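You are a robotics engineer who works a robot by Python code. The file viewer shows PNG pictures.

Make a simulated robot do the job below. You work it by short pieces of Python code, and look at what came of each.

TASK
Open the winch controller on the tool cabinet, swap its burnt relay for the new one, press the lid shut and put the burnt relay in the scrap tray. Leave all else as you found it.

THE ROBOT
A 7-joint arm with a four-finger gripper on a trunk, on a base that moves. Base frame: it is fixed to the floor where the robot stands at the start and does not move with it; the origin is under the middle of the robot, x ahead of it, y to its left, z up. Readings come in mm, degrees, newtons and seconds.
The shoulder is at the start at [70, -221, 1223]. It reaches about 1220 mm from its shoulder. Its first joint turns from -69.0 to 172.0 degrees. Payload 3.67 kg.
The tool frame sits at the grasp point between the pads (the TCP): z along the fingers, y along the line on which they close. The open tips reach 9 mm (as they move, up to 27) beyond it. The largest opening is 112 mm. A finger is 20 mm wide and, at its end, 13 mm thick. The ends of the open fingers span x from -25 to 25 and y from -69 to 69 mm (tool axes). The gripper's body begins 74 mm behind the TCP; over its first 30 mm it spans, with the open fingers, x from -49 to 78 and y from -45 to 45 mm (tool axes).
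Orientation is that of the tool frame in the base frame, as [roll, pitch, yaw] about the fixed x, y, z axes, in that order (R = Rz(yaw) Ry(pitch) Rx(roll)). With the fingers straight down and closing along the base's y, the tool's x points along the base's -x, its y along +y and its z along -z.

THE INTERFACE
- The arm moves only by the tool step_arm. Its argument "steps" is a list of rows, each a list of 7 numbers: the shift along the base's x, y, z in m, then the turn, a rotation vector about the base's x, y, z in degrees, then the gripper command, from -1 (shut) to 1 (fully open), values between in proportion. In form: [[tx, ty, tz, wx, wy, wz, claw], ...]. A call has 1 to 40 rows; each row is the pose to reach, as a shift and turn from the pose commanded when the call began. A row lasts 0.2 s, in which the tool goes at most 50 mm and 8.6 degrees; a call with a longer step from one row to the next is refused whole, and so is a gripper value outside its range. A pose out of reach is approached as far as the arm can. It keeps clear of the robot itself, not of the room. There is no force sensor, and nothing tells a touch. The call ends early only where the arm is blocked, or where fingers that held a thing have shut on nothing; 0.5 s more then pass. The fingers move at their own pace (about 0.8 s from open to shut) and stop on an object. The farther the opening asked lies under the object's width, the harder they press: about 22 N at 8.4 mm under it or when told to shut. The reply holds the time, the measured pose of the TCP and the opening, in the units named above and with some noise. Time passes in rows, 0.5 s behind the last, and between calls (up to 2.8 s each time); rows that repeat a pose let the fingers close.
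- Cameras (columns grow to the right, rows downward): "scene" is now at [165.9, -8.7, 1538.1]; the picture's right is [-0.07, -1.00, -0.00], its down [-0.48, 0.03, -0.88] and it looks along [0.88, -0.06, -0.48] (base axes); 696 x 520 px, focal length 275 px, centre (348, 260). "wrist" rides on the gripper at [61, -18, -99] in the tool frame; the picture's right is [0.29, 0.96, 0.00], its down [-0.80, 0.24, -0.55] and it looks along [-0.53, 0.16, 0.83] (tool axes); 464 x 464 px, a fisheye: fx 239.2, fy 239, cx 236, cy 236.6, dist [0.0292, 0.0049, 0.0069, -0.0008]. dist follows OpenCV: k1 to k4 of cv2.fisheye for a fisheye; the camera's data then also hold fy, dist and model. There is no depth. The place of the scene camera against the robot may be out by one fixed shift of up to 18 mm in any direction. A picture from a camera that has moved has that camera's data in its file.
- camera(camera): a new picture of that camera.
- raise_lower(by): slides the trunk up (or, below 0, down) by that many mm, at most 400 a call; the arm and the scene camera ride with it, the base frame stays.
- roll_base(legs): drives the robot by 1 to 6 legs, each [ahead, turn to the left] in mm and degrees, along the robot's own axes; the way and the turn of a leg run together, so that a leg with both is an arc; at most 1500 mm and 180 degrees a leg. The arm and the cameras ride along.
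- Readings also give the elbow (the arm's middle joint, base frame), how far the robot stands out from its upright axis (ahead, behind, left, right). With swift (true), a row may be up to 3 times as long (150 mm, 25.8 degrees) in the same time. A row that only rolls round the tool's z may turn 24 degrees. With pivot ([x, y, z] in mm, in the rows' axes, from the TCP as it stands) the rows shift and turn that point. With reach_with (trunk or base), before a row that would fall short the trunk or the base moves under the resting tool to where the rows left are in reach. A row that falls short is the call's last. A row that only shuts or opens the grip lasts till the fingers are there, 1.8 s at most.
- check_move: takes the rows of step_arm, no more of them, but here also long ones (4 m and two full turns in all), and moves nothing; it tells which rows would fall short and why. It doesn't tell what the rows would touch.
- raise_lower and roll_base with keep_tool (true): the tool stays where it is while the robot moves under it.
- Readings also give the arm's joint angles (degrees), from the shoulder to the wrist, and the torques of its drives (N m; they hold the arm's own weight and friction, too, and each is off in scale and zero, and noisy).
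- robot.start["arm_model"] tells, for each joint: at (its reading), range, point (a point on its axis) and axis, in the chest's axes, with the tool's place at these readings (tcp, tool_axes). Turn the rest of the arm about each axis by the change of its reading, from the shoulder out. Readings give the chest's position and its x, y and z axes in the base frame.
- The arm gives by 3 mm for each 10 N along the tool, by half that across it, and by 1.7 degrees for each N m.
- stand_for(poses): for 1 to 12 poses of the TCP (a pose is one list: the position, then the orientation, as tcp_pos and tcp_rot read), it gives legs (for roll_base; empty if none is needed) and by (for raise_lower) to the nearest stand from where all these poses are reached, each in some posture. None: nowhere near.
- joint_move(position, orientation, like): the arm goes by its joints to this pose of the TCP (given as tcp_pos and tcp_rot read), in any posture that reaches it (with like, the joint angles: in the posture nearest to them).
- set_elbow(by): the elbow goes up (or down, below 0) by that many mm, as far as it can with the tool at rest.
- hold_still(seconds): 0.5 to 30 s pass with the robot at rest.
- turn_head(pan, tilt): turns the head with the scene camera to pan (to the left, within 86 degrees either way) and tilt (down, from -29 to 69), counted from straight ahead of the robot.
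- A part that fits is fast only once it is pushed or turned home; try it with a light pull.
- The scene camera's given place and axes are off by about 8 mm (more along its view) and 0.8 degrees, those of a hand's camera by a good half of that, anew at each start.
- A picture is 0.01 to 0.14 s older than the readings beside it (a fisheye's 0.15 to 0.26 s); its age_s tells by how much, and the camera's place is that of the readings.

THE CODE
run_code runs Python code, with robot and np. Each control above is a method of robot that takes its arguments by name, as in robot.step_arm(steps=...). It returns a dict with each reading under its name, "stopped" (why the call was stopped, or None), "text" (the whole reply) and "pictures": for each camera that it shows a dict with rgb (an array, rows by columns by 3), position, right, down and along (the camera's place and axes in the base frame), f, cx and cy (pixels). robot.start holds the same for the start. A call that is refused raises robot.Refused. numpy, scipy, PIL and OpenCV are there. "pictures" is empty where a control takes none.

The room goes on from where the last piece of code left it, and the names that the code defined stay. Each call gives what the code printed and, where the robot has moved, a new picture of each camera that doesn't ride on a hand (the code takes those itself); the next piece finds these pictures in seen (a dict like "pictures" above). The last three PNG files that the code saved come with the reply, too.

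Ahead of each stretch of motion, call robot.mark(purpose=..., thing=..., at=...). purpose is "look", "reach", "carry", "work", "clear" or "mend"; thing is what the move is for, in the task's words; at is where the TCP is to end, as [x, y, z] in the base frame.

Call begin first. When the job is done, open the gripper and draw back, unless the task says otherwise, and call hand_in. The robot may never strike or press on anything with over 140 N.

Request:
begin()

```text
The code runs in /workdir/runs/start0.
t: 0.0
tcp_pos: [564.6, -308.8, 1186.8]
tcp_rot: [-180.0, 0.0, -179.9]
width: 112.1
joint angles: [169.6, 9.7, -5.0, 124.1, -12.1, -45.2, 1.8]
joint torques: [25.36, -5.42, 4.17, -10.84, -0.09, 0.11, -0.16]
elbow: [199.7, -310.1, 1718.1]
trunk travel left (down, up): [-671.0, 169.0]
robot x, y, heading: [-3.3, -2.2, 0.0]
stands out: [621.0, 280.0, 300.0, 387.0]
chest position: [0.5, -1.1, 1221.6]
chest axes: [[1.0, 0.0, -0.0001], [0.0, 1.0, 0.0004], [0.0001, -0.0004, 1.0]]
head pan, tilt: [-4.0, 28.5]
at 0 s; pictures: scene
```

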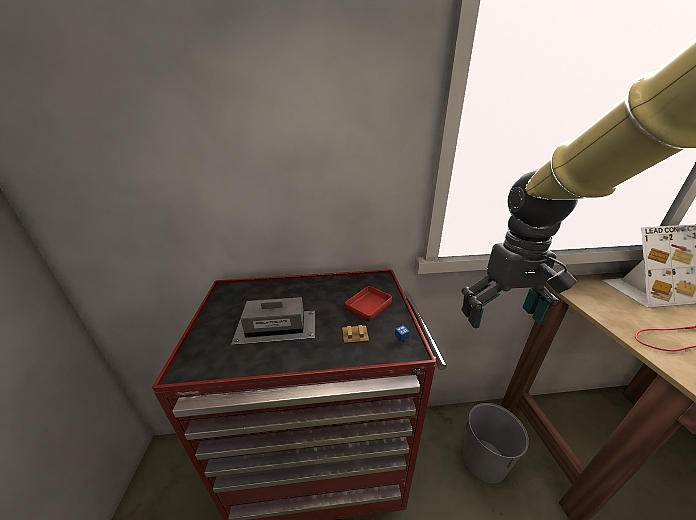

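```python
from PIL import Image
import cv2, json
print(robot.start.keys())
print({k:v for k,v in robot.start.items() if k not in('pictures',)})
r=robot.camera(camera='scene'); S0=r['pictures']['scene']
print({k:v for k,v in S0.items() if k!='rgb'})
def crop(p,x0,y0,x1,y1,s,name):
    im=Image.fromarray(p['rgb']).crop((x0,y0,x1,y1)).resize((int((x1-x0)*s),int((y1-y0)*s)),Image.BICUBIC); im.save(name)
crop(S0,210,260,450,380,6,'a.png')
r=robot.camera(camera='wrist'); W0=r['pictures']['wrist']
print({k:v for k,v in W0.items() if k!='rgb'})
crop(W0,0,0,464,464,2,'b.png')
```

```text
dict_keys(['stopped', 'text', 't', 'tcp_pos', 'tcp_rot', 'width', 'joint angles', 'joint torques', 'elbow', 'trunk travel left (down, up)', 'robot x, y, heading', 'stands out', 'chest position', 'chest axes', 'head pan, tilt', 'pictures', 'arm_model'])
{'stopped': None, 'text': 't: 0.0\ntcp_pos: [564.6, -308.8, 1186.8]\ntcp_rot: [-180.0, 0.0, -179.9]\nwidth: 112.1\njoint angles: [169.6, 9.7, -5.0, 124.1, -12.1, -45.2, 1.8]\njoint torques: [25.36, -5.42, 4.17, -10.84, -0.09, 0.11, -0.16]\nelbow: [199.7, -310.1, 1718.1]\ntrunk travel left (down, up): [-671.0, 169.0]\nrobot x, y, heading: [-3.3, -2.2, 0.0]\nstands out: [621.0, 280.0, 300.0, 387.0]\nchest position: [0.5, -1.1, 1221.6]\nchest axes: [[1.0, 0.0, -0.0001], [0.0, 1.0, 0.0004], [0.0001, -0.0004, 1.0]]\nhead pan, tilt: [-4.0, 28.5]', 't': 0.0, 'tcp_pos': [564.6, -308.8, 1186.8], 'tcp_rot': [-180.0, 0.0, -179.9], 'width': 112.1, 'joint angles': [169.6, 9.7, -5.0, 124.1, -12.1, -45.2, 1.8], 'joint torques': [25.36, -5.42, 4.17, -10.84, -0.09, 0.11, -0.16], 'elbow': [199.7, -310.1, 1718.1], 'trunk travel left (down, up)': [-671.0, 169.0], 'robot x, y, heading': [-3.3, -2.2, 0.0], 'stands out': [621.0, 280.0, 300.0, 387.0], 'chest position': [0.5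, -1.1, 1221.6], 'chest axes': [[1.0, 0.0, -0.0001], [0.0, 1.0, 0.0004], [0.0001, -0.0004, 1.0]], 'head pan, tilt': [-4.0, 28.5], 'arm_model': {'at': [169.59, 9.66, -5.0, 124.09, -12.11, -45.17, 1.76], 'range': [[-66.0, 170.0], [-23.0, 147.0], [-147.0, 147.0], [2.0, 144.0], [-164.0, 164.0], [-115.0, 115.0], [-172.0, 172.0]], 'point': [[69.9, -135.7, 0.1], [69.9, -221.0, 0.2], [97.6, -247.2, 151.4], [198.1, -311.3, 497.3], [332.5, -314.6, 414.5], [564.1, -307.3, 184.6], [564.2, -307.3, 129.6]], 'axis': [[0.0, -1.0, 0.0004], [0.9836, -0.0001, -0.1805], [0.178, -0.1675, 0.9697], [0.116, 0.9821, 0.1483], [0.7095, 0.0226, -0.7043], [0.0324, -0.9995, 0.0006], [0.0011, -0.0006, -1.0]], 'slides': [False, False, False, False, False, False, False], 'tcp': [564.3, -307.4, -36.9], 'tool_axes': [[-1.0, -0.0018, -0.0011], [-0.0018, 1.0, -0.0006], [0.0011, -0.0006, -1.0]]}}
{'position': array([ 165.9,   -8.7, 1538.1]), 'right': array([-7.010e-02, -9.975e-01, -3.000e-04]), 'down': array([-0.4757,  0.0338, -0.879 ]), 'along': array([ 0.8768, -0.0615, -0.4769]), 'f': 275.1, 'cx': 348.0, 'cy': 260.0, 'age_s': 0.028}
{'position': array([ 503.5, -327.3, 1283.5]), 'right': array([-0.2884,  0.9575,  0.0012]), 'down': array([0.7965, 0.2392, 0.5553]), 'along': array([ 0.5314,  0.1611, -0.8316]), 'f': 239.2, 'cx': 236.0, 'cy': 236.6, 'fy': 239.0, 'dist': array([ 0.0292,  0.0049,  0.0069, -0.0008]), 'model': 'fisheye', 'age_s': 0.173}
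at 0 s; pictures: a.png, b.png
```

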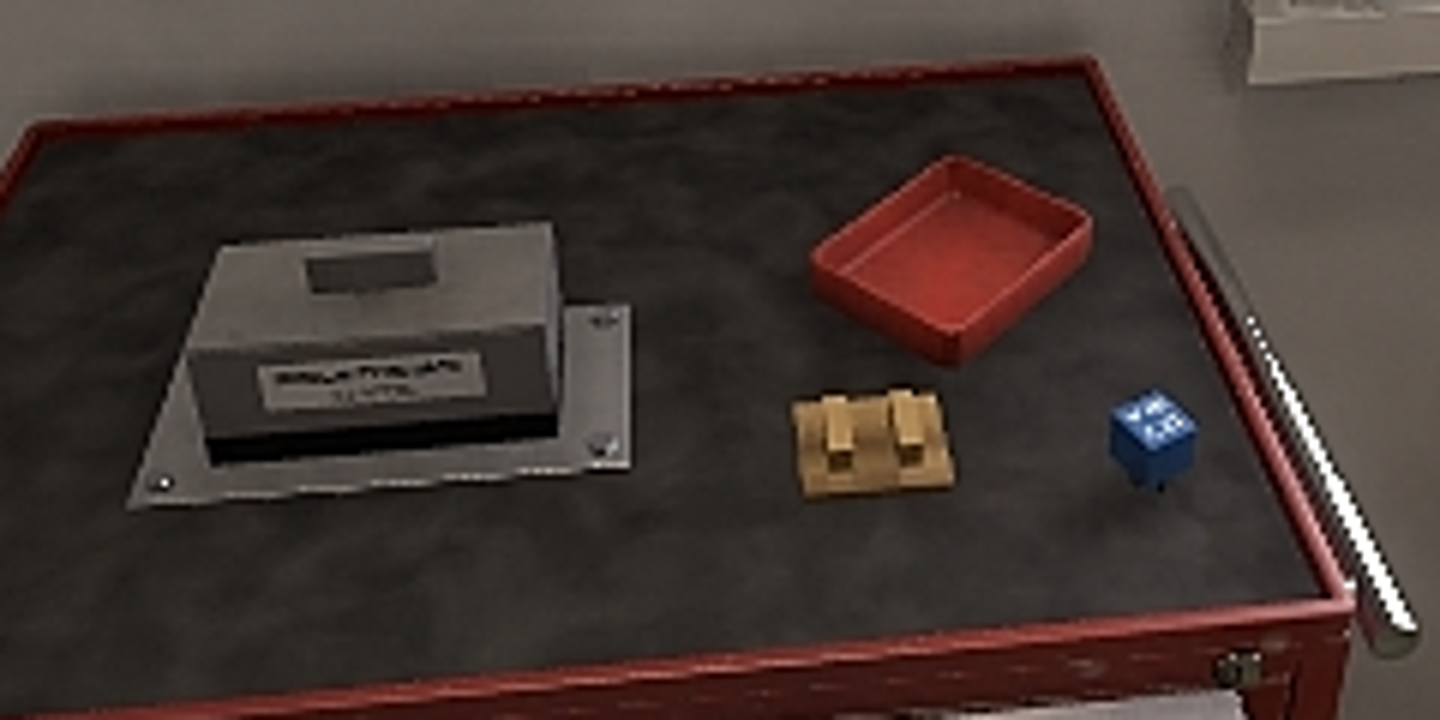

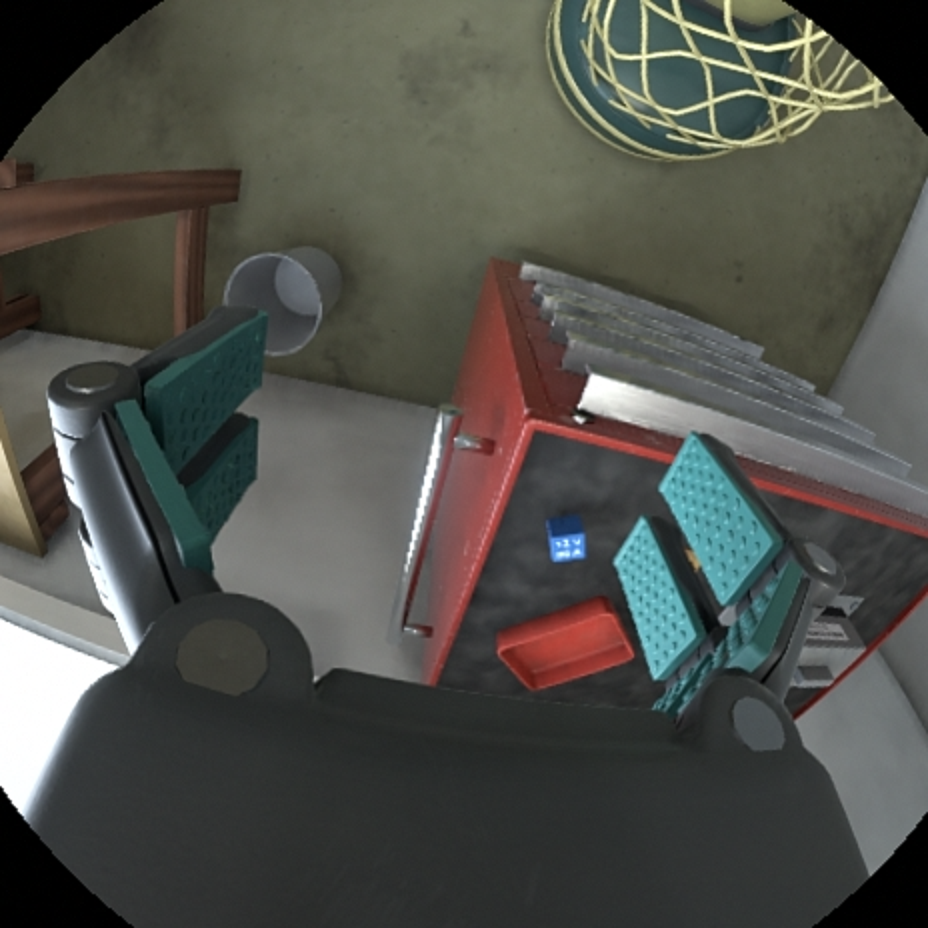

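```python
from scipy.spatial.transform import Rotation as Rot
from PIL import ImageDraw
np.set_printoptions(precision=2,suppress=True)
def ray(p,u,v):
    # u,v continuous coords (pixel centre = +0.5)
    if p.get('model')=='fisheye':
        x=(u-p['cx'])/p['f']; y=(v-p['cy'])/p['fy']; td=np.hypot(x,y); k=p['dist']; t=td
        for i in range(20):
            g=t*(1+k[0]*t**2+k[1]*t**4+k[2]*t**6+k[3]*t**8)-td
            t-=g/(1+3*k[0]*t**2+5*k[1]*t**4+7*k[2]*t**6+9*k[3]*t**8)
        d=np.array([x/td*np.sin(t),y/td*np.sin(t),np.cos(t)])
    else:
        d=np.array([(u-p['cx'])/p['f'],(v-p['cy'])/p['f'],1.])
    d=d[0]*p['right']+d[1]*p['down']+d[2]*p['along']
    return np.array(p['position'],float),d/np.linalg.norm(d)
def proj(p,X):
    X=np.atleast_2d(np.array(X,float))-p['position']
    x=X@p['right'];y=X@p['down'];z=X@p['along']
    if p.get('model')=='fisheye':
        r=np.hypot(x,y);t=np.arctan2(r,z);k=p['dist'];td=t*(1+k[0]*t**2+k[1]*t**4+k[2]*t**6+k[3]*t**8)
        return np.c_[p['cx']+p['f']*td*x/r,p['cy']+p['fy']*td*y/r]
    return np.c_[p['cx']+p['f']*x/z,p['cy']+p['f']*y/z]
def onz(p,u,v,z):
    o,d=ray(p,u,v); return o+d*(z-o[2])/d[2]
def tri(*obs):
    A=np.zeros((3,3));b=np.zeros(3);R=[ray(*o) for o in obs]
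    for o,d in R:
        M=np.eye(3)-np.outer(d,d);A+=M;b+=M@o
    X=np.linalg.solve(A,b)
    return X,[round(float(np.linalg.norm(np.cross(X-o,d))),1) for o,d in R]
sc=lambda x,y:(S0,210+x/6,260+y/6)
wc=lambda x,y:(W0,x/2,y/2)
print('relay top',tri(sc(1153,420),wc(568,547)))
print('cab corner',tri(sc(1350,598),wc(527,414)))
print('tray near',tri(sc(955,335),wc(605,597)))
print('tray right',tri(sc(1092,218),wc(497,637)))
print('tray far',tri(sc(953,155),wc(531,690)))
print('tray left',tri(sc(810,260),wc(635,657)))
crop(S0,620,200,696,330,8,'a.png')
```

```text
relay top (array([ 709.56, -191.02, 1025.81]), [0.8, 0.8])
cab corner (array([ 625.5 , -253.08, 1004.34]), [1.5, 1.5])
tray near (array([ 785.31, -115.61, 1004.69]), [7.4, 7.4])
tray right (array([ 856.31, -197.21, 1015.98]), [9.7, 9.7])
tray far (array([ 930.41, -132.62, 1016.06]), [3.9, 3.9])
tray left (array([ 848.74,  -47.32, 1012.62]), [1.6, 1.6])
at 0 s; pictures: a.png
```

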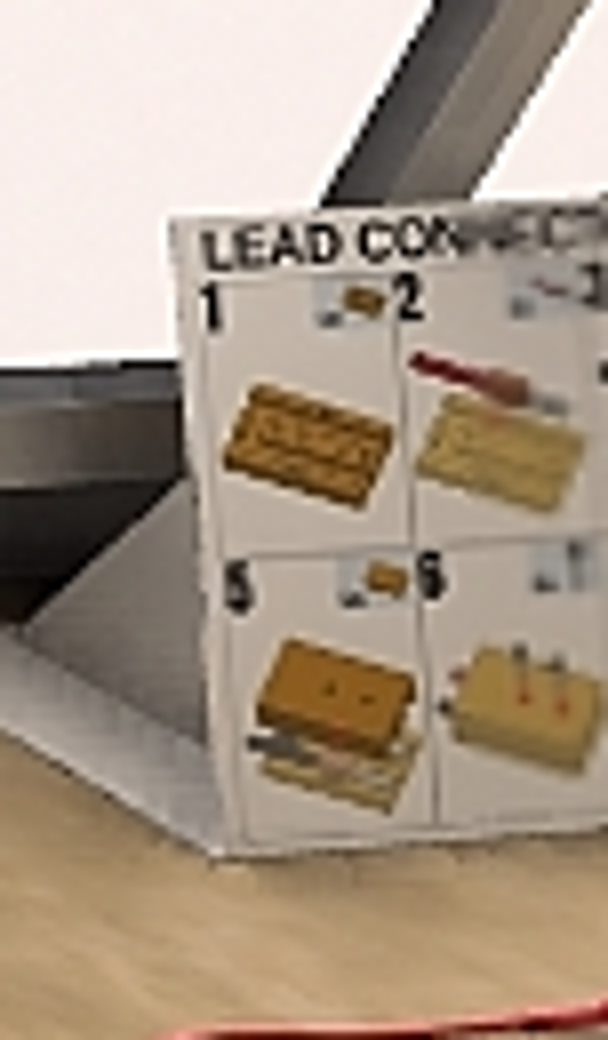

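```python
def snap(cam,n=1):
    ps=[robot.camera(camera=cam)['pictures'][cam] for i in range(n)]
    p=dict(ps[-1]); p['rgb']=np.clip(np.mean([q['rgb'].astype(float) for q in ps],0)+.5,0,255).astype(np.uint8)
    for k in('position','right','down','along'): p[k]=np.mean([q[k] for q in ps],0)
    return p
def crop(p,x0,y0,x1,y1,s,name,gam=1.0):
    a=(255*(p['rgb']/255.)**gam).astype(np.uint8)
    im=Image.fromarray(a).crop((x0,y0,x1,y1)).resize((int((x1-x0)*s),int((y1-y0)*s)),Image.BICUBIC); im.save(name); return im
S0=snap('scene',6)
crop(S0,225,285,325,355,12,'a.png',.8)
crop(S0,330,280,430,355,12,'b.png',.8)
for n,(x,y) in dict(pFL=(127,508),pFR=(630,467),pBR=(628,305),bFL=(211,464),bFR=(557,434),wFL=(803,497),wFR=(955,487),wBL=(792,404),wBR=(938,393)).items():
    print(n,onz(S0,210+x/6,260+y/6,992))
for z in (1040,1050,1060):
  for n,(x,y) in dict(FL=(189,350),FR=(548,324),BR=(551,223),BL=(218,246)).items():
    print(n,onz(S0,210+x/6,260+y/6,z))
print(robot.camera(camera='scene')['text'])
```

```text
pFL [721.4  263.54 992.  ]
pFR [730.86  42.27 992.  ]
pBR [847.06  47.35 992.  ]
bFL [746.25 233.37 992.  ]
bFR [754.63  77.04 992.  ]
wFL [706.89 -35.37 992.  ]
wFR [ 708.13 -103.84  992.  ]
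wBL [767.13 -33.53 992.  ]
wBR [ 769.83 -104.14  992.  ]
FL [ 769.08  240.53 1040.  ]
FR [ 775.93   79.01 1040.  ]
BR [ 855.25   83.68 1040.  ]
BL [ 847.59  247.14 1040.  ]
FL [ 756.97  235.53 1050.  ]
FR [ 763.68   77.25 1050.  ]
BR [ 841.41   81.83 1050.  ]
BL [ 833.9  242.  1050. ]
FL [ 744.86  230.53 1060.  ]
FR [ 751.43   75.48 1060.  ]
BR [ 827.57   79.97 1060.  ]
BL [ 820.22  236.86 1060.  ]
taken
at 0 s; pictures: a.png, b.png
```

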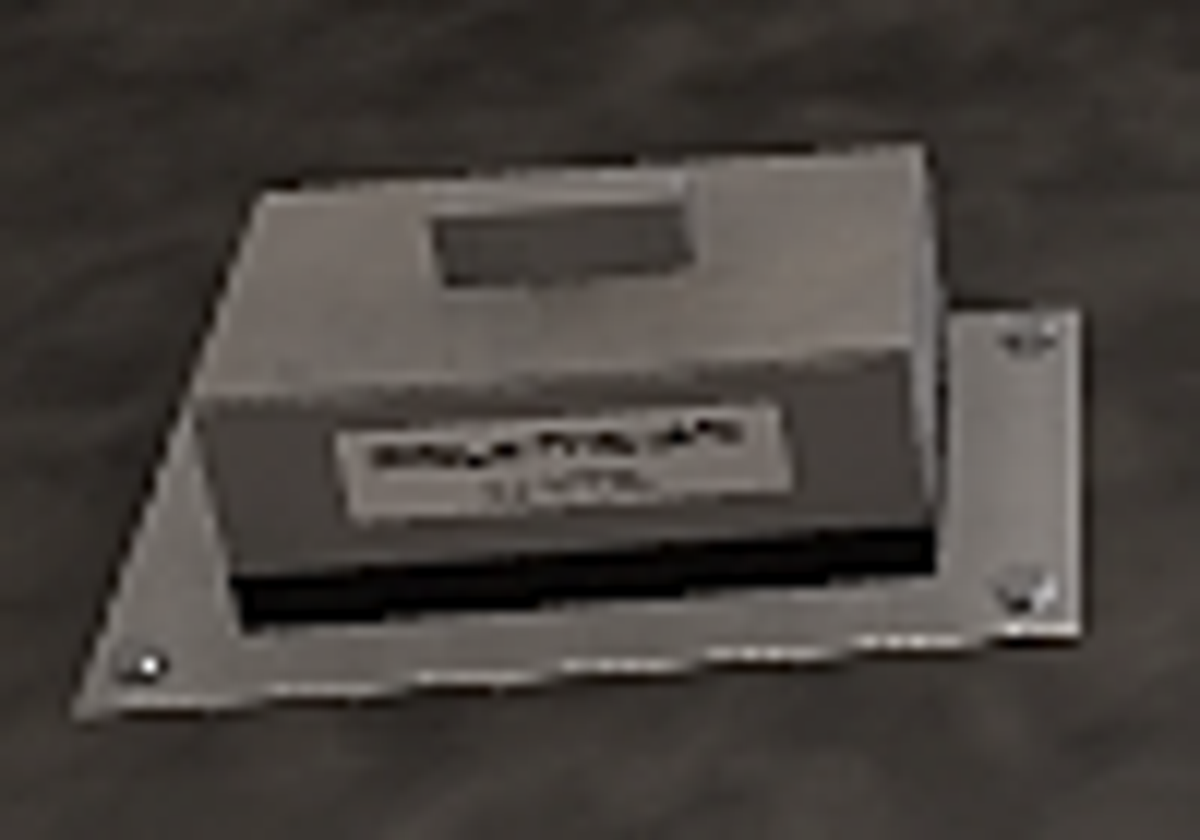

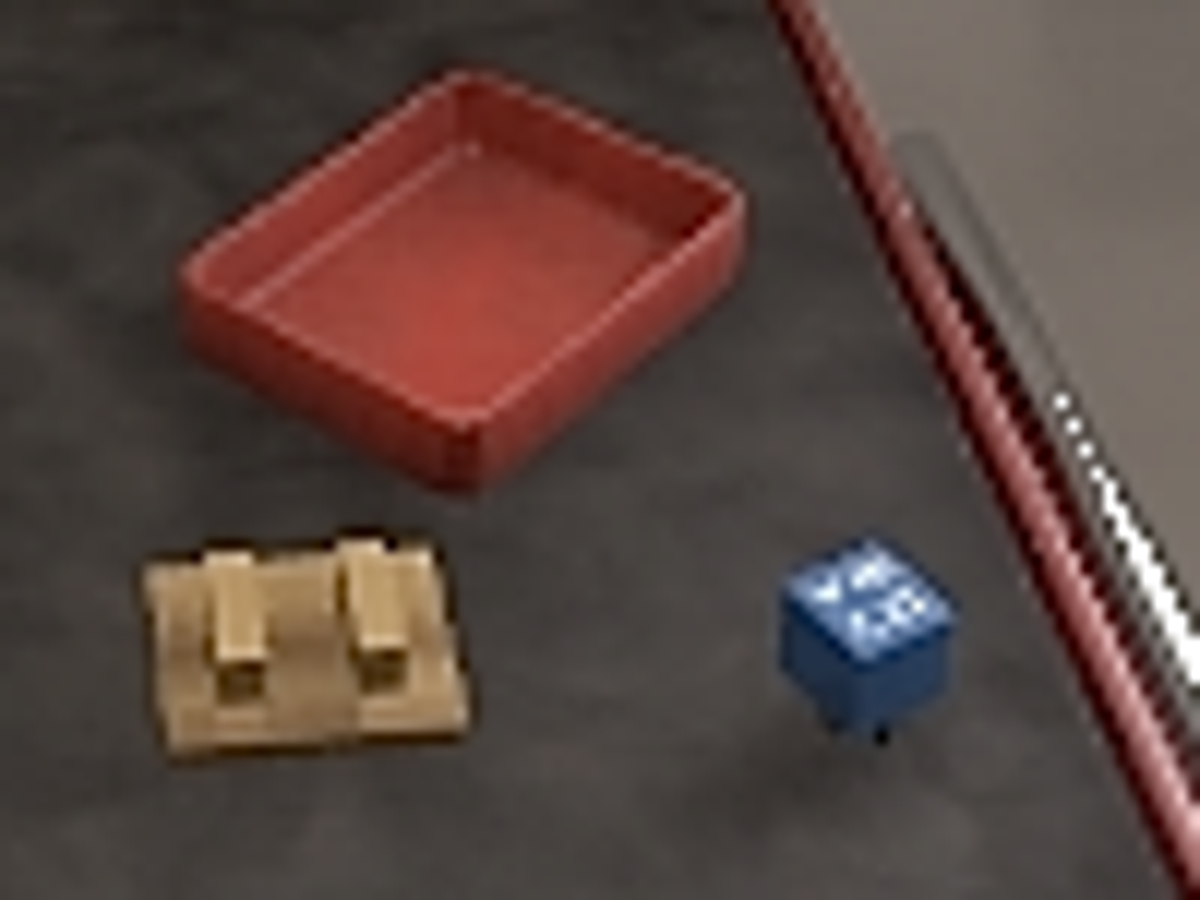

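```python
for n,(x,y) in dict(FL=(153,387),FR=(435,360),BR=(392,270),BL=(216,281)).items(): print(n,onz(S0,x,y,1000))
for i in range(3):
    r=robot.camera(camera='wrist'); p=r['pictures']['wrist']; print(p['position'],p['right'].tolist(),p['along'].tolist(), r.keys())
W0=snap('wrist',4)
def Rof(rpy): return Rot.from_euler('xyz',rpy,degrees=True)
def Ryaw(y): return Rof([180,0,y])
cmd=dict(p=np.array([564.6,-308.8,1186.8]),R=Rof([-180,0,-179.9]),g=1.0)
def row(p,R,g): return list((np.array(p)-cmd['p'])/1000)+list((R*cmd['R'].inv()).as_rotvec(degrees=True))+[g]
for P in ([789,157,1070],[930,157,1060],[700,320,1060]):
    print(robot.check_move(steps=[row([789,157,1170],Ryaw(-88),0),row(P,Ryaw(-88),0)])['text'])
```

```text
FL [ 596.93  394.45 1000.  ]
FR [ 626.44 -255.06 1000.  ]
BR [1062.87 -241.13 1000.  ]
BL [1030.77  406.56 1000.  ]
[ 503.5 -327.3 1283.5] [-0.2884, 0.9575, 0.0012] [0.5314, 0.1611, -0.8316] dict_keys(['stopped', 'text', 'taken', 'pictures'])
[ 503.5 -327.3 1283.5] [-0.2884, 0.9575, 0.0012] [0.5314, 0.1611, -0.8316] dict_keys(['stopped', 'text', 'taken', 'pictures'])
[ 503.5 -327.3 1283.5] [-0.2884, 0.9575, 0.0012] [0.5314, 0.1611, -0.8316] dict_keys(['stopped', 'text', 'taken', 'pictures'])
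every row is in reach
every row is in reach
every row is in reach
at 0 s; pictures: scene
```

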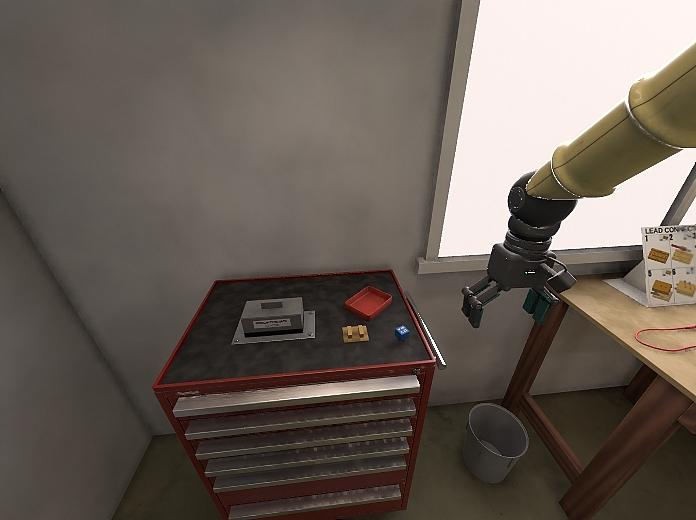

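```python
from scipy.spatial.transform import Slerp
LOG=[]
def G(w): return float(np.clip(2*w/112-1,-1,1))
def plan(wps,R=None,g=None,v=38,w=7.0,blend=0,rs=(0,1),gs=(0,1)):
    P=np.array([cmd['p']]+[np.array(x,float) for x in wps]); R=cmd['R'] if R is None else R; g=cmd['g'] if g is None else g
    pts=[P[0]]
    for i in range(1,len(P)-1):
        a,b,c=P[i-1:i+2]; la=np.linalg.norm(b-a); lc=np.linalg.norm(c-b)
        s=b+(a-b)*min(blend/la,.5); e=b+(c-b)*min(blend/lc,.5)
        for t in np.linspace(0,1,15): pts.append((1-t)**2*s+2*t*(1-t)*b+t*t*e)
    pts.append(P[-1]); pts=np.array(pts)
    L=np.r_[0,np.cumsum(np.linalg.norm(np.diff(pts,axis=0),axis=1)+1e-9)]
    rv=(R*cmd['R'].inv()).as_rotvec(degrees=True); ang=np.linalg.norm(rv)
    n=max(L[-1]/v,ang/w/(rs[1]-rs[0]),1e-3)
    if n<=1: sp=[1.]
    elif n<=2: sp=[.6,1,.5]
    else: sp=[.35,.7]+[1.]*int(np.ceil(n-2))+[.65,.3]
    s=np.cumsum(sp)/np.sum(sp); rows=[]
    for t in s:
        p=np.array([np.interp(t*L[-1],L,pts[:,k]) for k in range(3)])
        tr=np.clip((t-rs[0])/(rs[1]-rs[0]),0,1); tg=np.clip((t-gs[0])/(gs[1]-gs[0]),0,1)
        rows.append([float(x) for x in list((p-cmd['p'])/1000)+list(rv*tr)+[cmd['g']+(g-cmd['g'])*tg]])
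    return rows,P[-1],R,g
def go(wps,R=None,g=None,**k):
    global last
    rows,p,R,g=plan(wps,R,g,**k)
    r=robot.step_arm(steps=rows); cmd.update(p=p,R=R,g=g); last=r
    LOG.append((p.copy(),R,g,{k:v for k,v in r.items() if k!='pictures'}))
    print('rows',len(rows),'stopped',r['stopped'],'t',r['t'],'cmd',p,R.as_euler('xyz',degrees=True),'tcp',r['tcp_pos'],r['tcp_rot'],'w',r['width'],'\n  q',r['joint angles'],'tq',r['joint torques'],'chest',r['chest position'])
    return r
V={}
def view(name,n=4):
    p=snap('wrist',n); p['tcp']=np.array(last['tcp_pos']); p['rot']=np.array(last['tcp_rot']); p['cp']=cmd['p'].copy(); p['cR']=cmd['R']; p['w']=last['width']; V[name]=p
    Rm=Rof(p['rot']).inv()
    print(name,'cam in tool',Rm.apply(p['position']-p['tcp']),'in cmd',p['cR'].inv().apply(p['position']-p['cp']))
    return p
robot.mark(purpose='reach',thing='lid of the winch controller',at=[789,157,1090])
r=go([[752,80,1170]],Ryaw(-103),G(60))
print(r['text'], r['pictures'].keys())
p=view('a1'); crop(p,0,0,464,464,2.5,'a.png',.8)
```

```text
rows 14 stopped None t 3.3 cmd [ 752.   80. 1170.] [ 180.    0. -103.] tcp [752.8, 81.5, 1168.5] [179.8, -0.1, -103.0] w 61.0 
  q [141.4, -1.9, 33.6, 88.9, -22.2, -59.1, -36.7] tq [44.33, 11.37, 8.15, -11.86, -0.17, 0.21, -0.09] chest [0.7, -1.0, 1221.6]
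t: 3.3
tcp_pos: [752.8, 81.5, 1168.5]
tcp_rot: [179.8, -0.1, -103.0]
width: 61.0
joint angles: [141.4, -1.9, 33.6, 88.9, -22.2, -59.1, -36.7]
joint torques: [44.33, 11.37, 8.15, -11.86, -0.17, 0.21, -0.09]
elbow: [417.6, -184.8, 1612.0]
joints allow a turn about the tool's z of: [70.0, -160.0]
trunk travel left (down, up): [-671.0, 169.0]
robot x, y, heading: [-3.3, -2.2, 0.0]
stands out: [821.0, 280.0, 300.0, 300.0]
chest position: [0.7, -1.0, 1221.6]
chest axes: [[1.0, -0.0001, -0.0003], [0.0001, 1.0, 0.0002], [0.0003, -0.0002, 1.0]]
head pan, tilt: [-4.0, 28.5] dict_keys([])
a1 cam in tool [ 62.84 -18.95 -98.46] in cmd [ 61.03 -19.73 -97.  ]
at 3 s; pictures: scene, a.png
```

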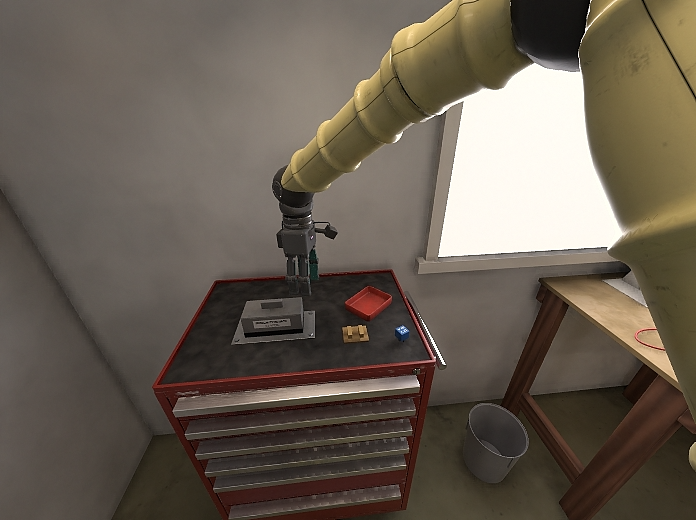

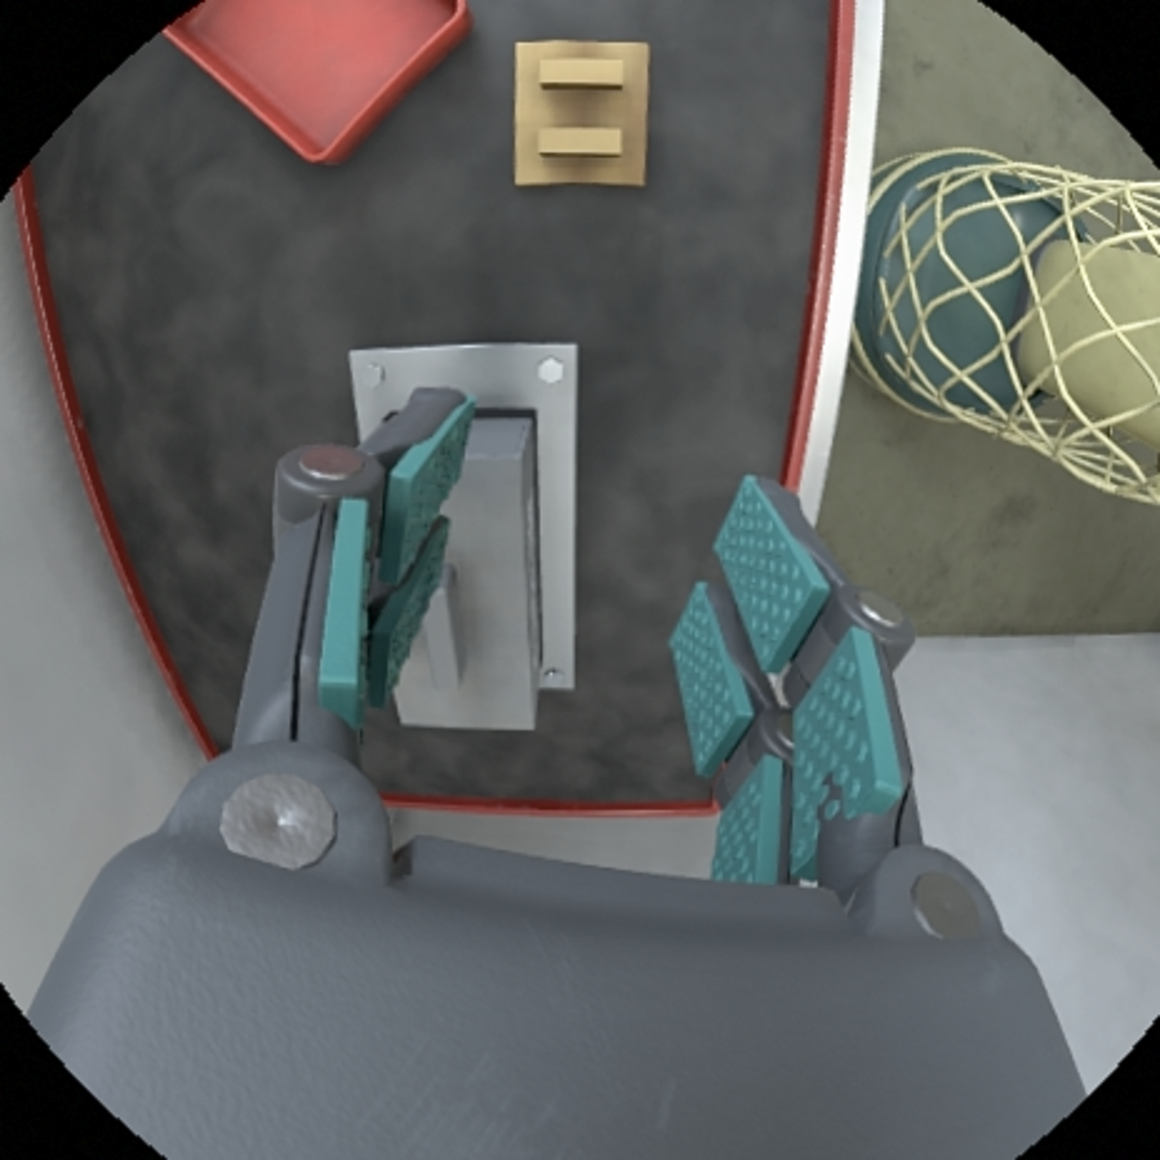

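```python
crop(V['a1'],130,125,250,305,7,'a.png',1)
a=lambda x,y:(V['a1'],x/2.5,y/2.5)
s=lambda x,y:(S0,225+x/12,285+y/12)
print('pFR',tri(a(577,345),s(1082,637)))
print('pBR',tri(a(349,351),s(1080,311)))
print('pFL',tri(a(574,688),s(76,716)))
print('lidFR',tri(a(522,457),s(911,347)))
print('lidFL',tri(a(534,729),s(196,400)))
print('lidBL',tri(a(401,724),s(258,192)))
print('finFR',tri(a(444,588),s(688,203)))
print('finFL',tri(a(457,687),s(432,218)))
```

```text
pFR (array([758.24,  56.33, 967.63]), [12.3, 12.3])
pBR (array([870.84,  59.69, 976.22]), [11.9, 11.9])
pFL (array([747.44, 279.54, 972.42]), [6.5, 6.5])
lidFR (array([ 775.77,   89.43, 1045.7 ]), [10.4, 10.4])
lidFL (array([ 769.1 ,  243.95, 1045.58]), [5.8, 5.8])
lidBL (array([ 840.76,  245.96, 1049.11]), [4.2, 4.2])
finFR (array([ 803.19,  138.21, 1070.39]), [8.2, 8.2])
finFL (array([ 802.32,  194.76, 1068.94]), [5.9, 5.9])
at 3 s; pictures: a.png
```

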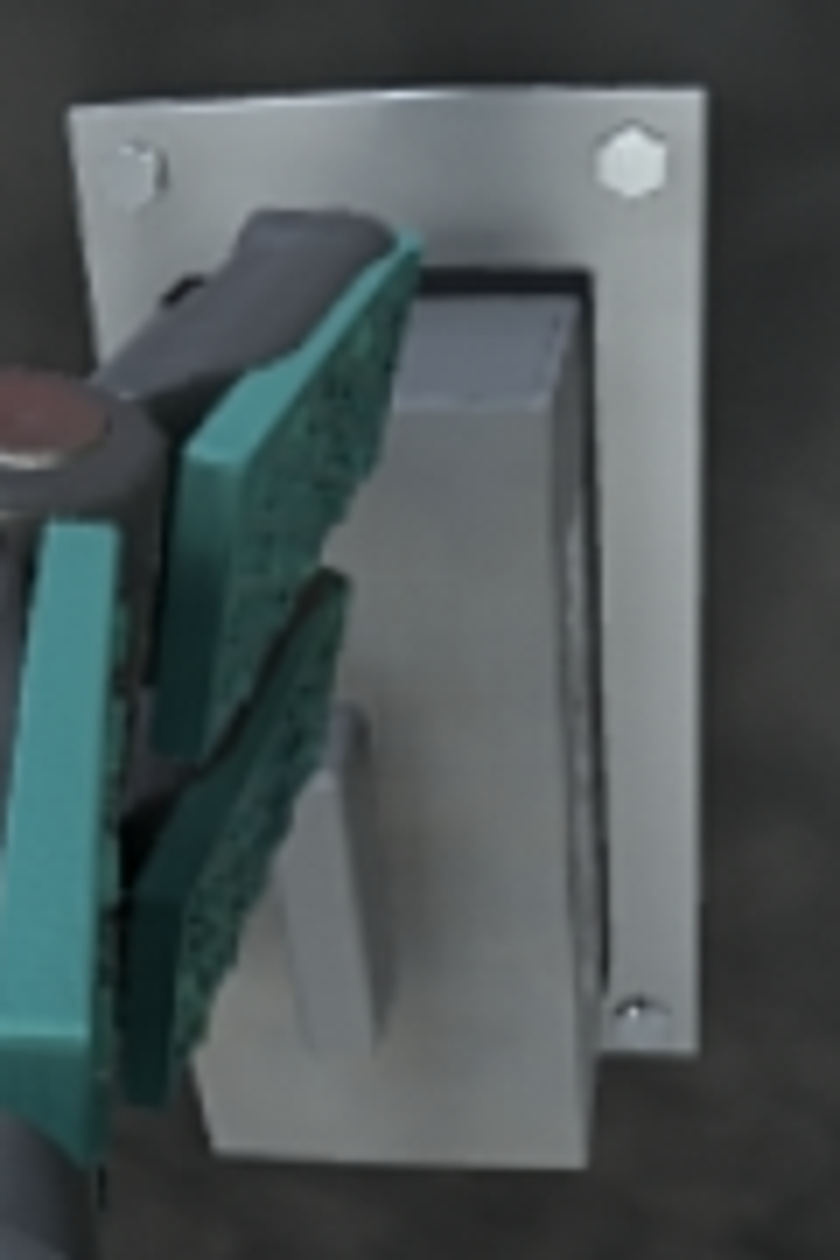

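```python
r=go([[800,163,1130]],Ryaw(-87.7),G(48))
p=view('a2'); crop(p,0,0,464,464,2.5,'a.png',.8)
```

```text
rows 5 stopped None t 4.9 cmd [ 800.  163. 1130.] [180.    0.  -87.7] tcp [801.1, 163.6, 1127.5] [-179.9, -0.1, -87.8] w 48.7 
  q [131.7, -7.4, 37.8, 75.7, -26.2, -62.6, -47.9] tq [48.6, 13.34, 9.41, -11.83, -0.13, 0.24, -0.13] chest [0.6, -1.2, 1221.7]
a2 cam in tool [  61.4   -17.84 -100.56] in cmd [ 60.7  -18.68 -98.2 ]
at 5 s; pictures: scene, a.png
```

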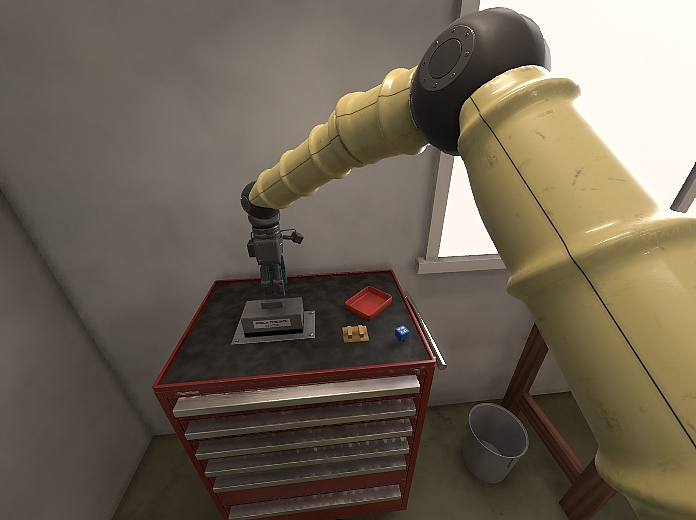

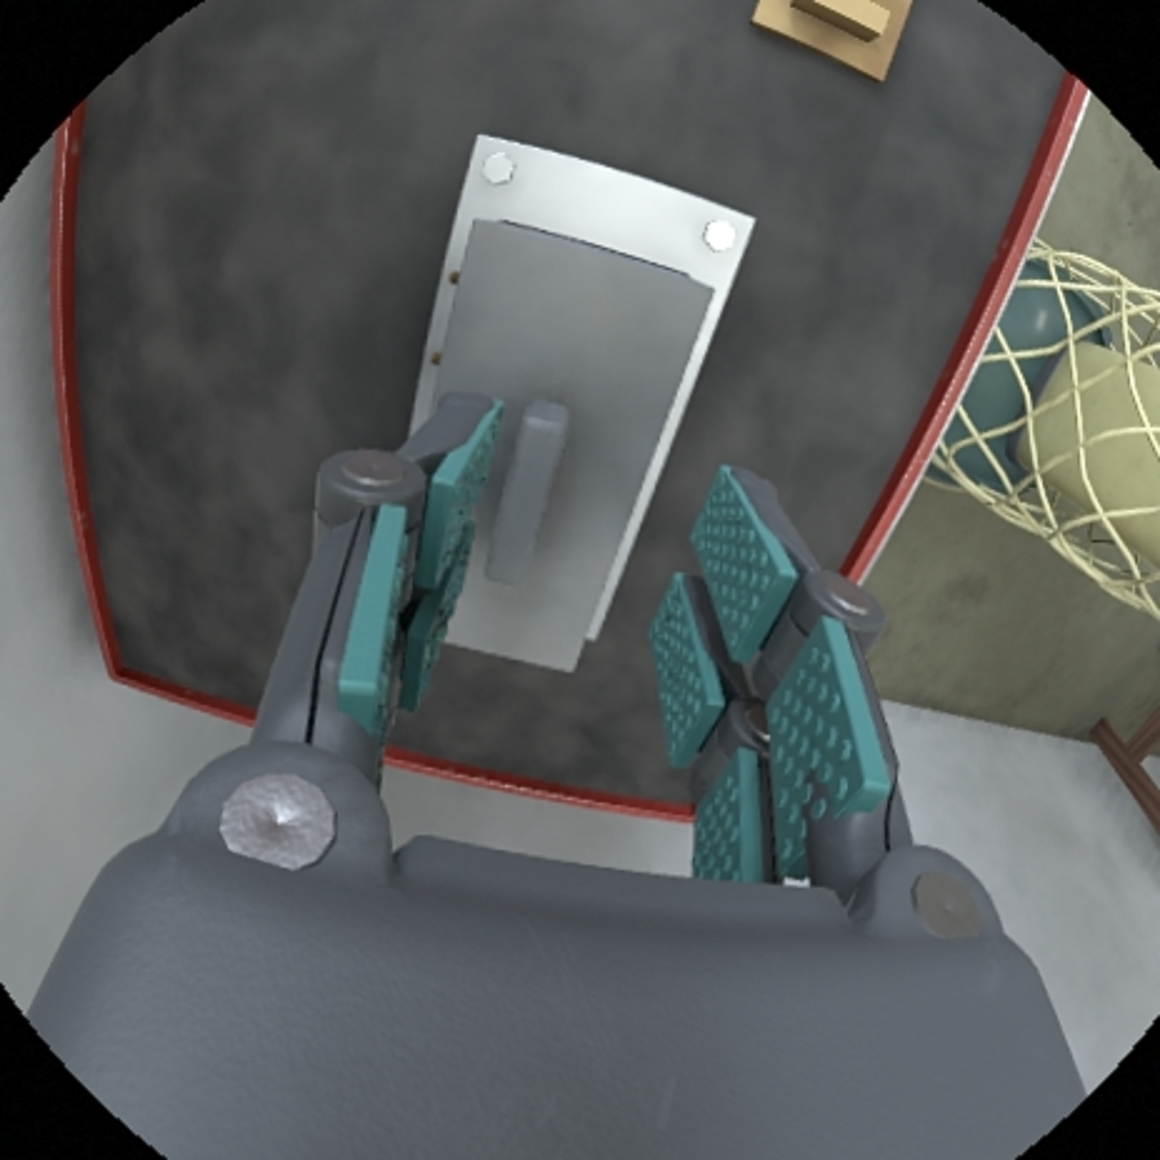

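```python
b=lambda x,y:(V['a2'],x/2.5,y/2.5)
a7=lambda x,y:(V['a1'],130+x/7,125+y/7)
print('pFR',tri(a7(707,89),b(756,217)))
print('pBR',tri(a7(68,107),b(478,134)))
print('pFL',tri(a7(699,1053),b(597,641)))
print('boltFR',tri(a7(632,161),b(719,235)))
print('lidFR',tri(a7(551,405),b(713,289)))
print('lidFL',tri(a7(587,1168),b(574,672)))
print('wood',tri(a(645,186),b(884,82)),tri(a(516,184),b(751,21)))
print('finFR',tri(a7(340,775),b(562,428)))
print('finFL',tri(a7(376,1052),b(522,584)))
crop(V['a2'],160,140,320,320,7,'a.png',1)
crop(V['a2'],160,40,320,160,7,'b.png',1)
crop(W0,240,190,464,370,5,'c.png',1)
```

```text
pFR (array([759.41,  68.9 , 963.13]), [0.5, 0.5])
pBR (array([879.05,  74.07, 962.11]), [0.5, 0.5])
pFL (array([748.04, 304.4 , 955.76]), [0.4, 0.4])
boltFR (array([771.83,  82.63, 965.72]), [0.2, 0.2])
lidFR (array([ 779.46,  104.95, 1033.16]), [0.5, 0.5])
lidFL (array([ 771.68,  269.23, 1030.12]), [0.2, 0.2])
wood (array([732.8 , -11.45, 968.22]), [0.0, 0.0]) (array([792.51,  -9.22, 966.27]), [0.3, 0.3])
finFR (array([ 810.44,  159.93, 1052.23]), [0.7, 0.7])
finFL (array([ 807.31,  215.97, 1055.36]), [0.0, 0.0])
at 5 s; pictures: a.png, b.png, c.png
```

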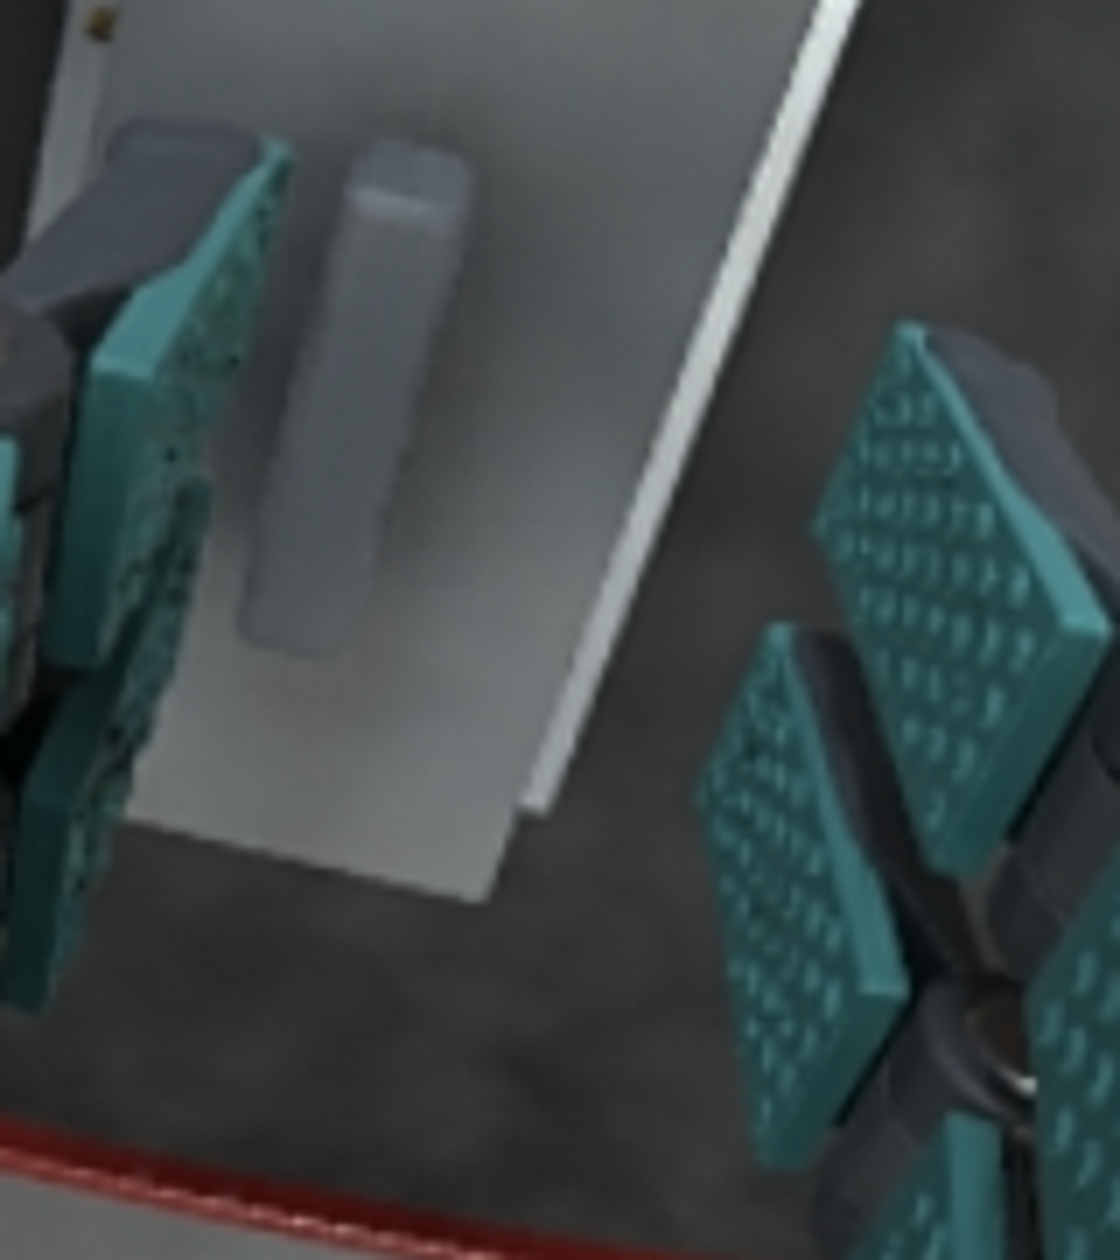

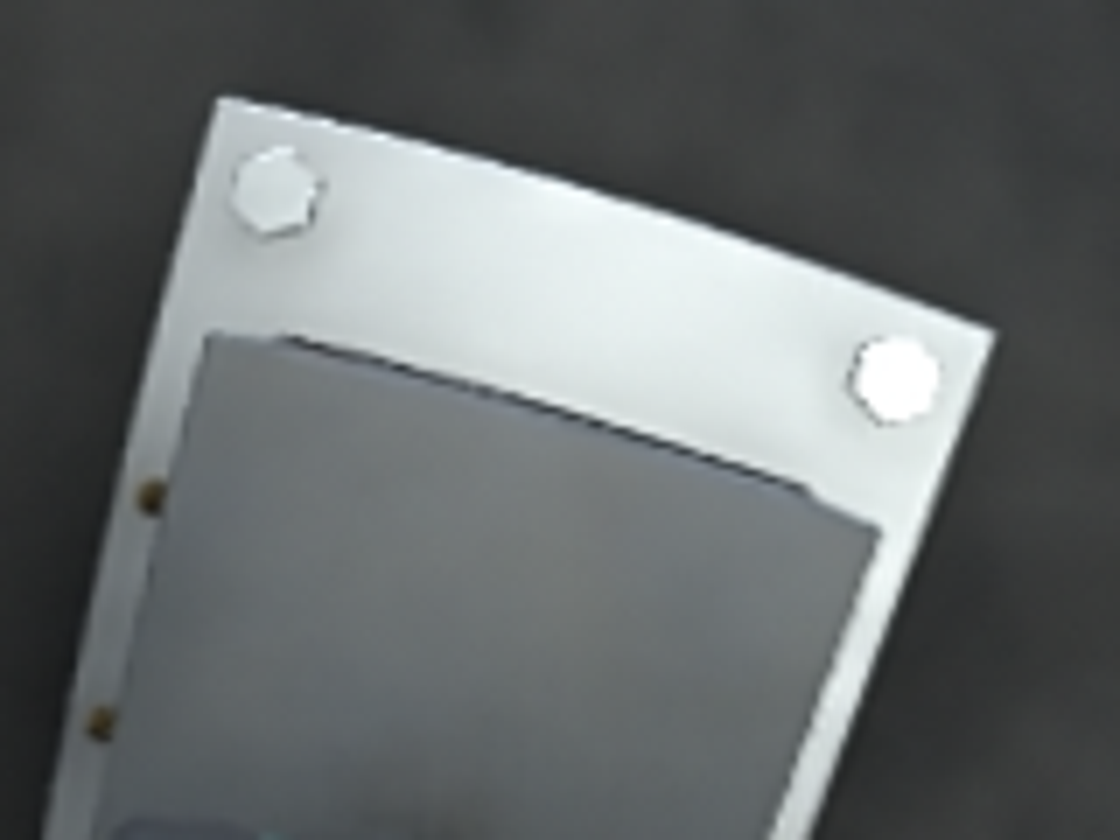

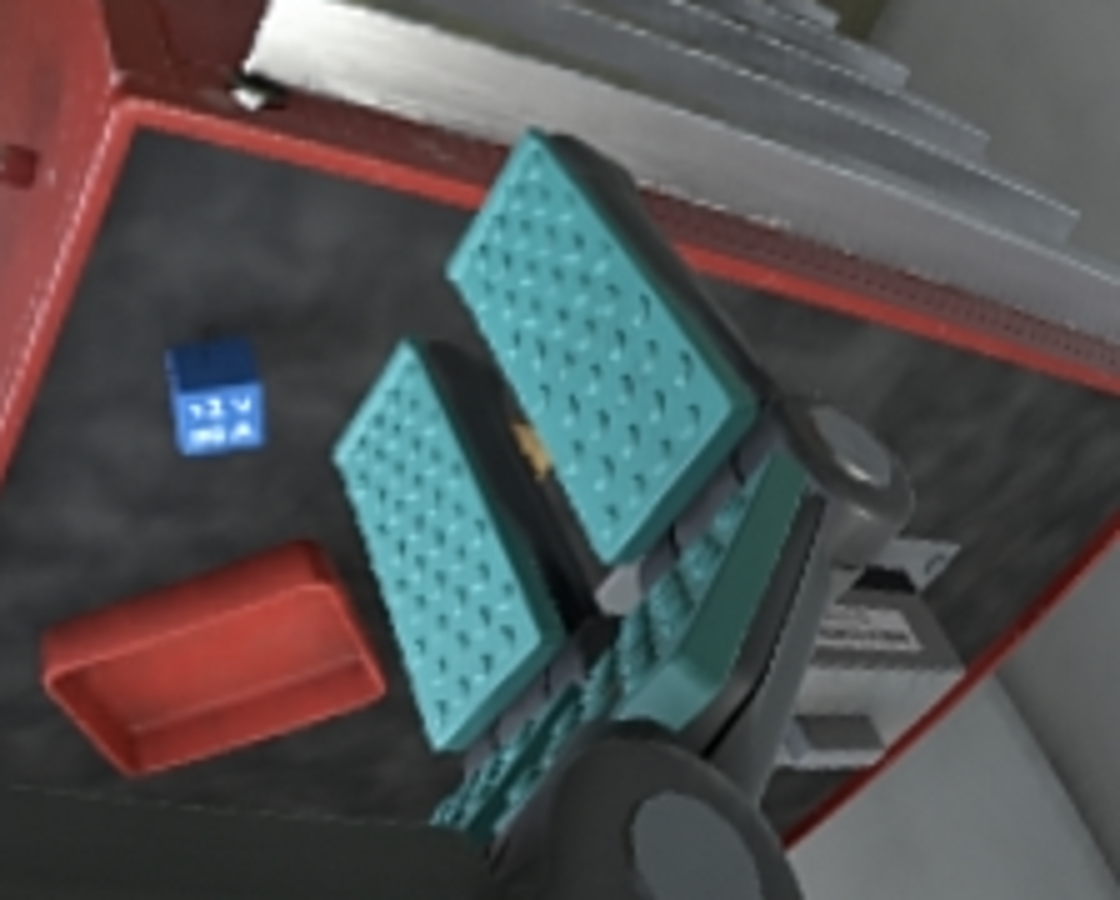

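```python
crop(W0,50,145,150,295,7,'a.png',.8)
crop(V['a1'],140,145,340,320,6,'b.png',.8)
for n,p in V.items():
    Rc=np.c_[p['right'],p['down'],p['along']]
    print(n,(p['cR'].inv().as_matrix()@Rc).T.round(4).tolist())
    print(n,(Rof(p['rot']).inv().as_matrix()@Rc).T.round(4).tolist())
Rc=np.c_[W0['right'],W0['down'],W0['along']]
print((Rof([-180,0,-179.9]).inv().as_matrix()@Rc).T.round(4).tolist())
```

```text
a1 [[0.2882, 0.9576, -0.004], [-0.7995, 0.2383, -0.5514], [-0.527, 0.1621, 0.8343]]
a1 [[0.2882, 0.9576, -0.0002], [-0.7985, 0.2402, -0.552], [-0.5285, 0.1592, 0.8339]]
a2 [[0.2867, 0.9581, 0.001], [-0.799, 0.2397, -0.5516], [-0.5287, 0.1574, 0.834]]
a2 [[0.2884, 0.9576, -0.0002], [-0.7976, 0.2402, -0.5534], [-0.5299, 0.1598, 0.8328]]
[[0.2867, 0.958, -0.0012], [-0.7969, 0.2378, -0.5553], [-0.5317, 0.1602, 0.8316]]
at 5 s; pictures: a.png, b.png
```

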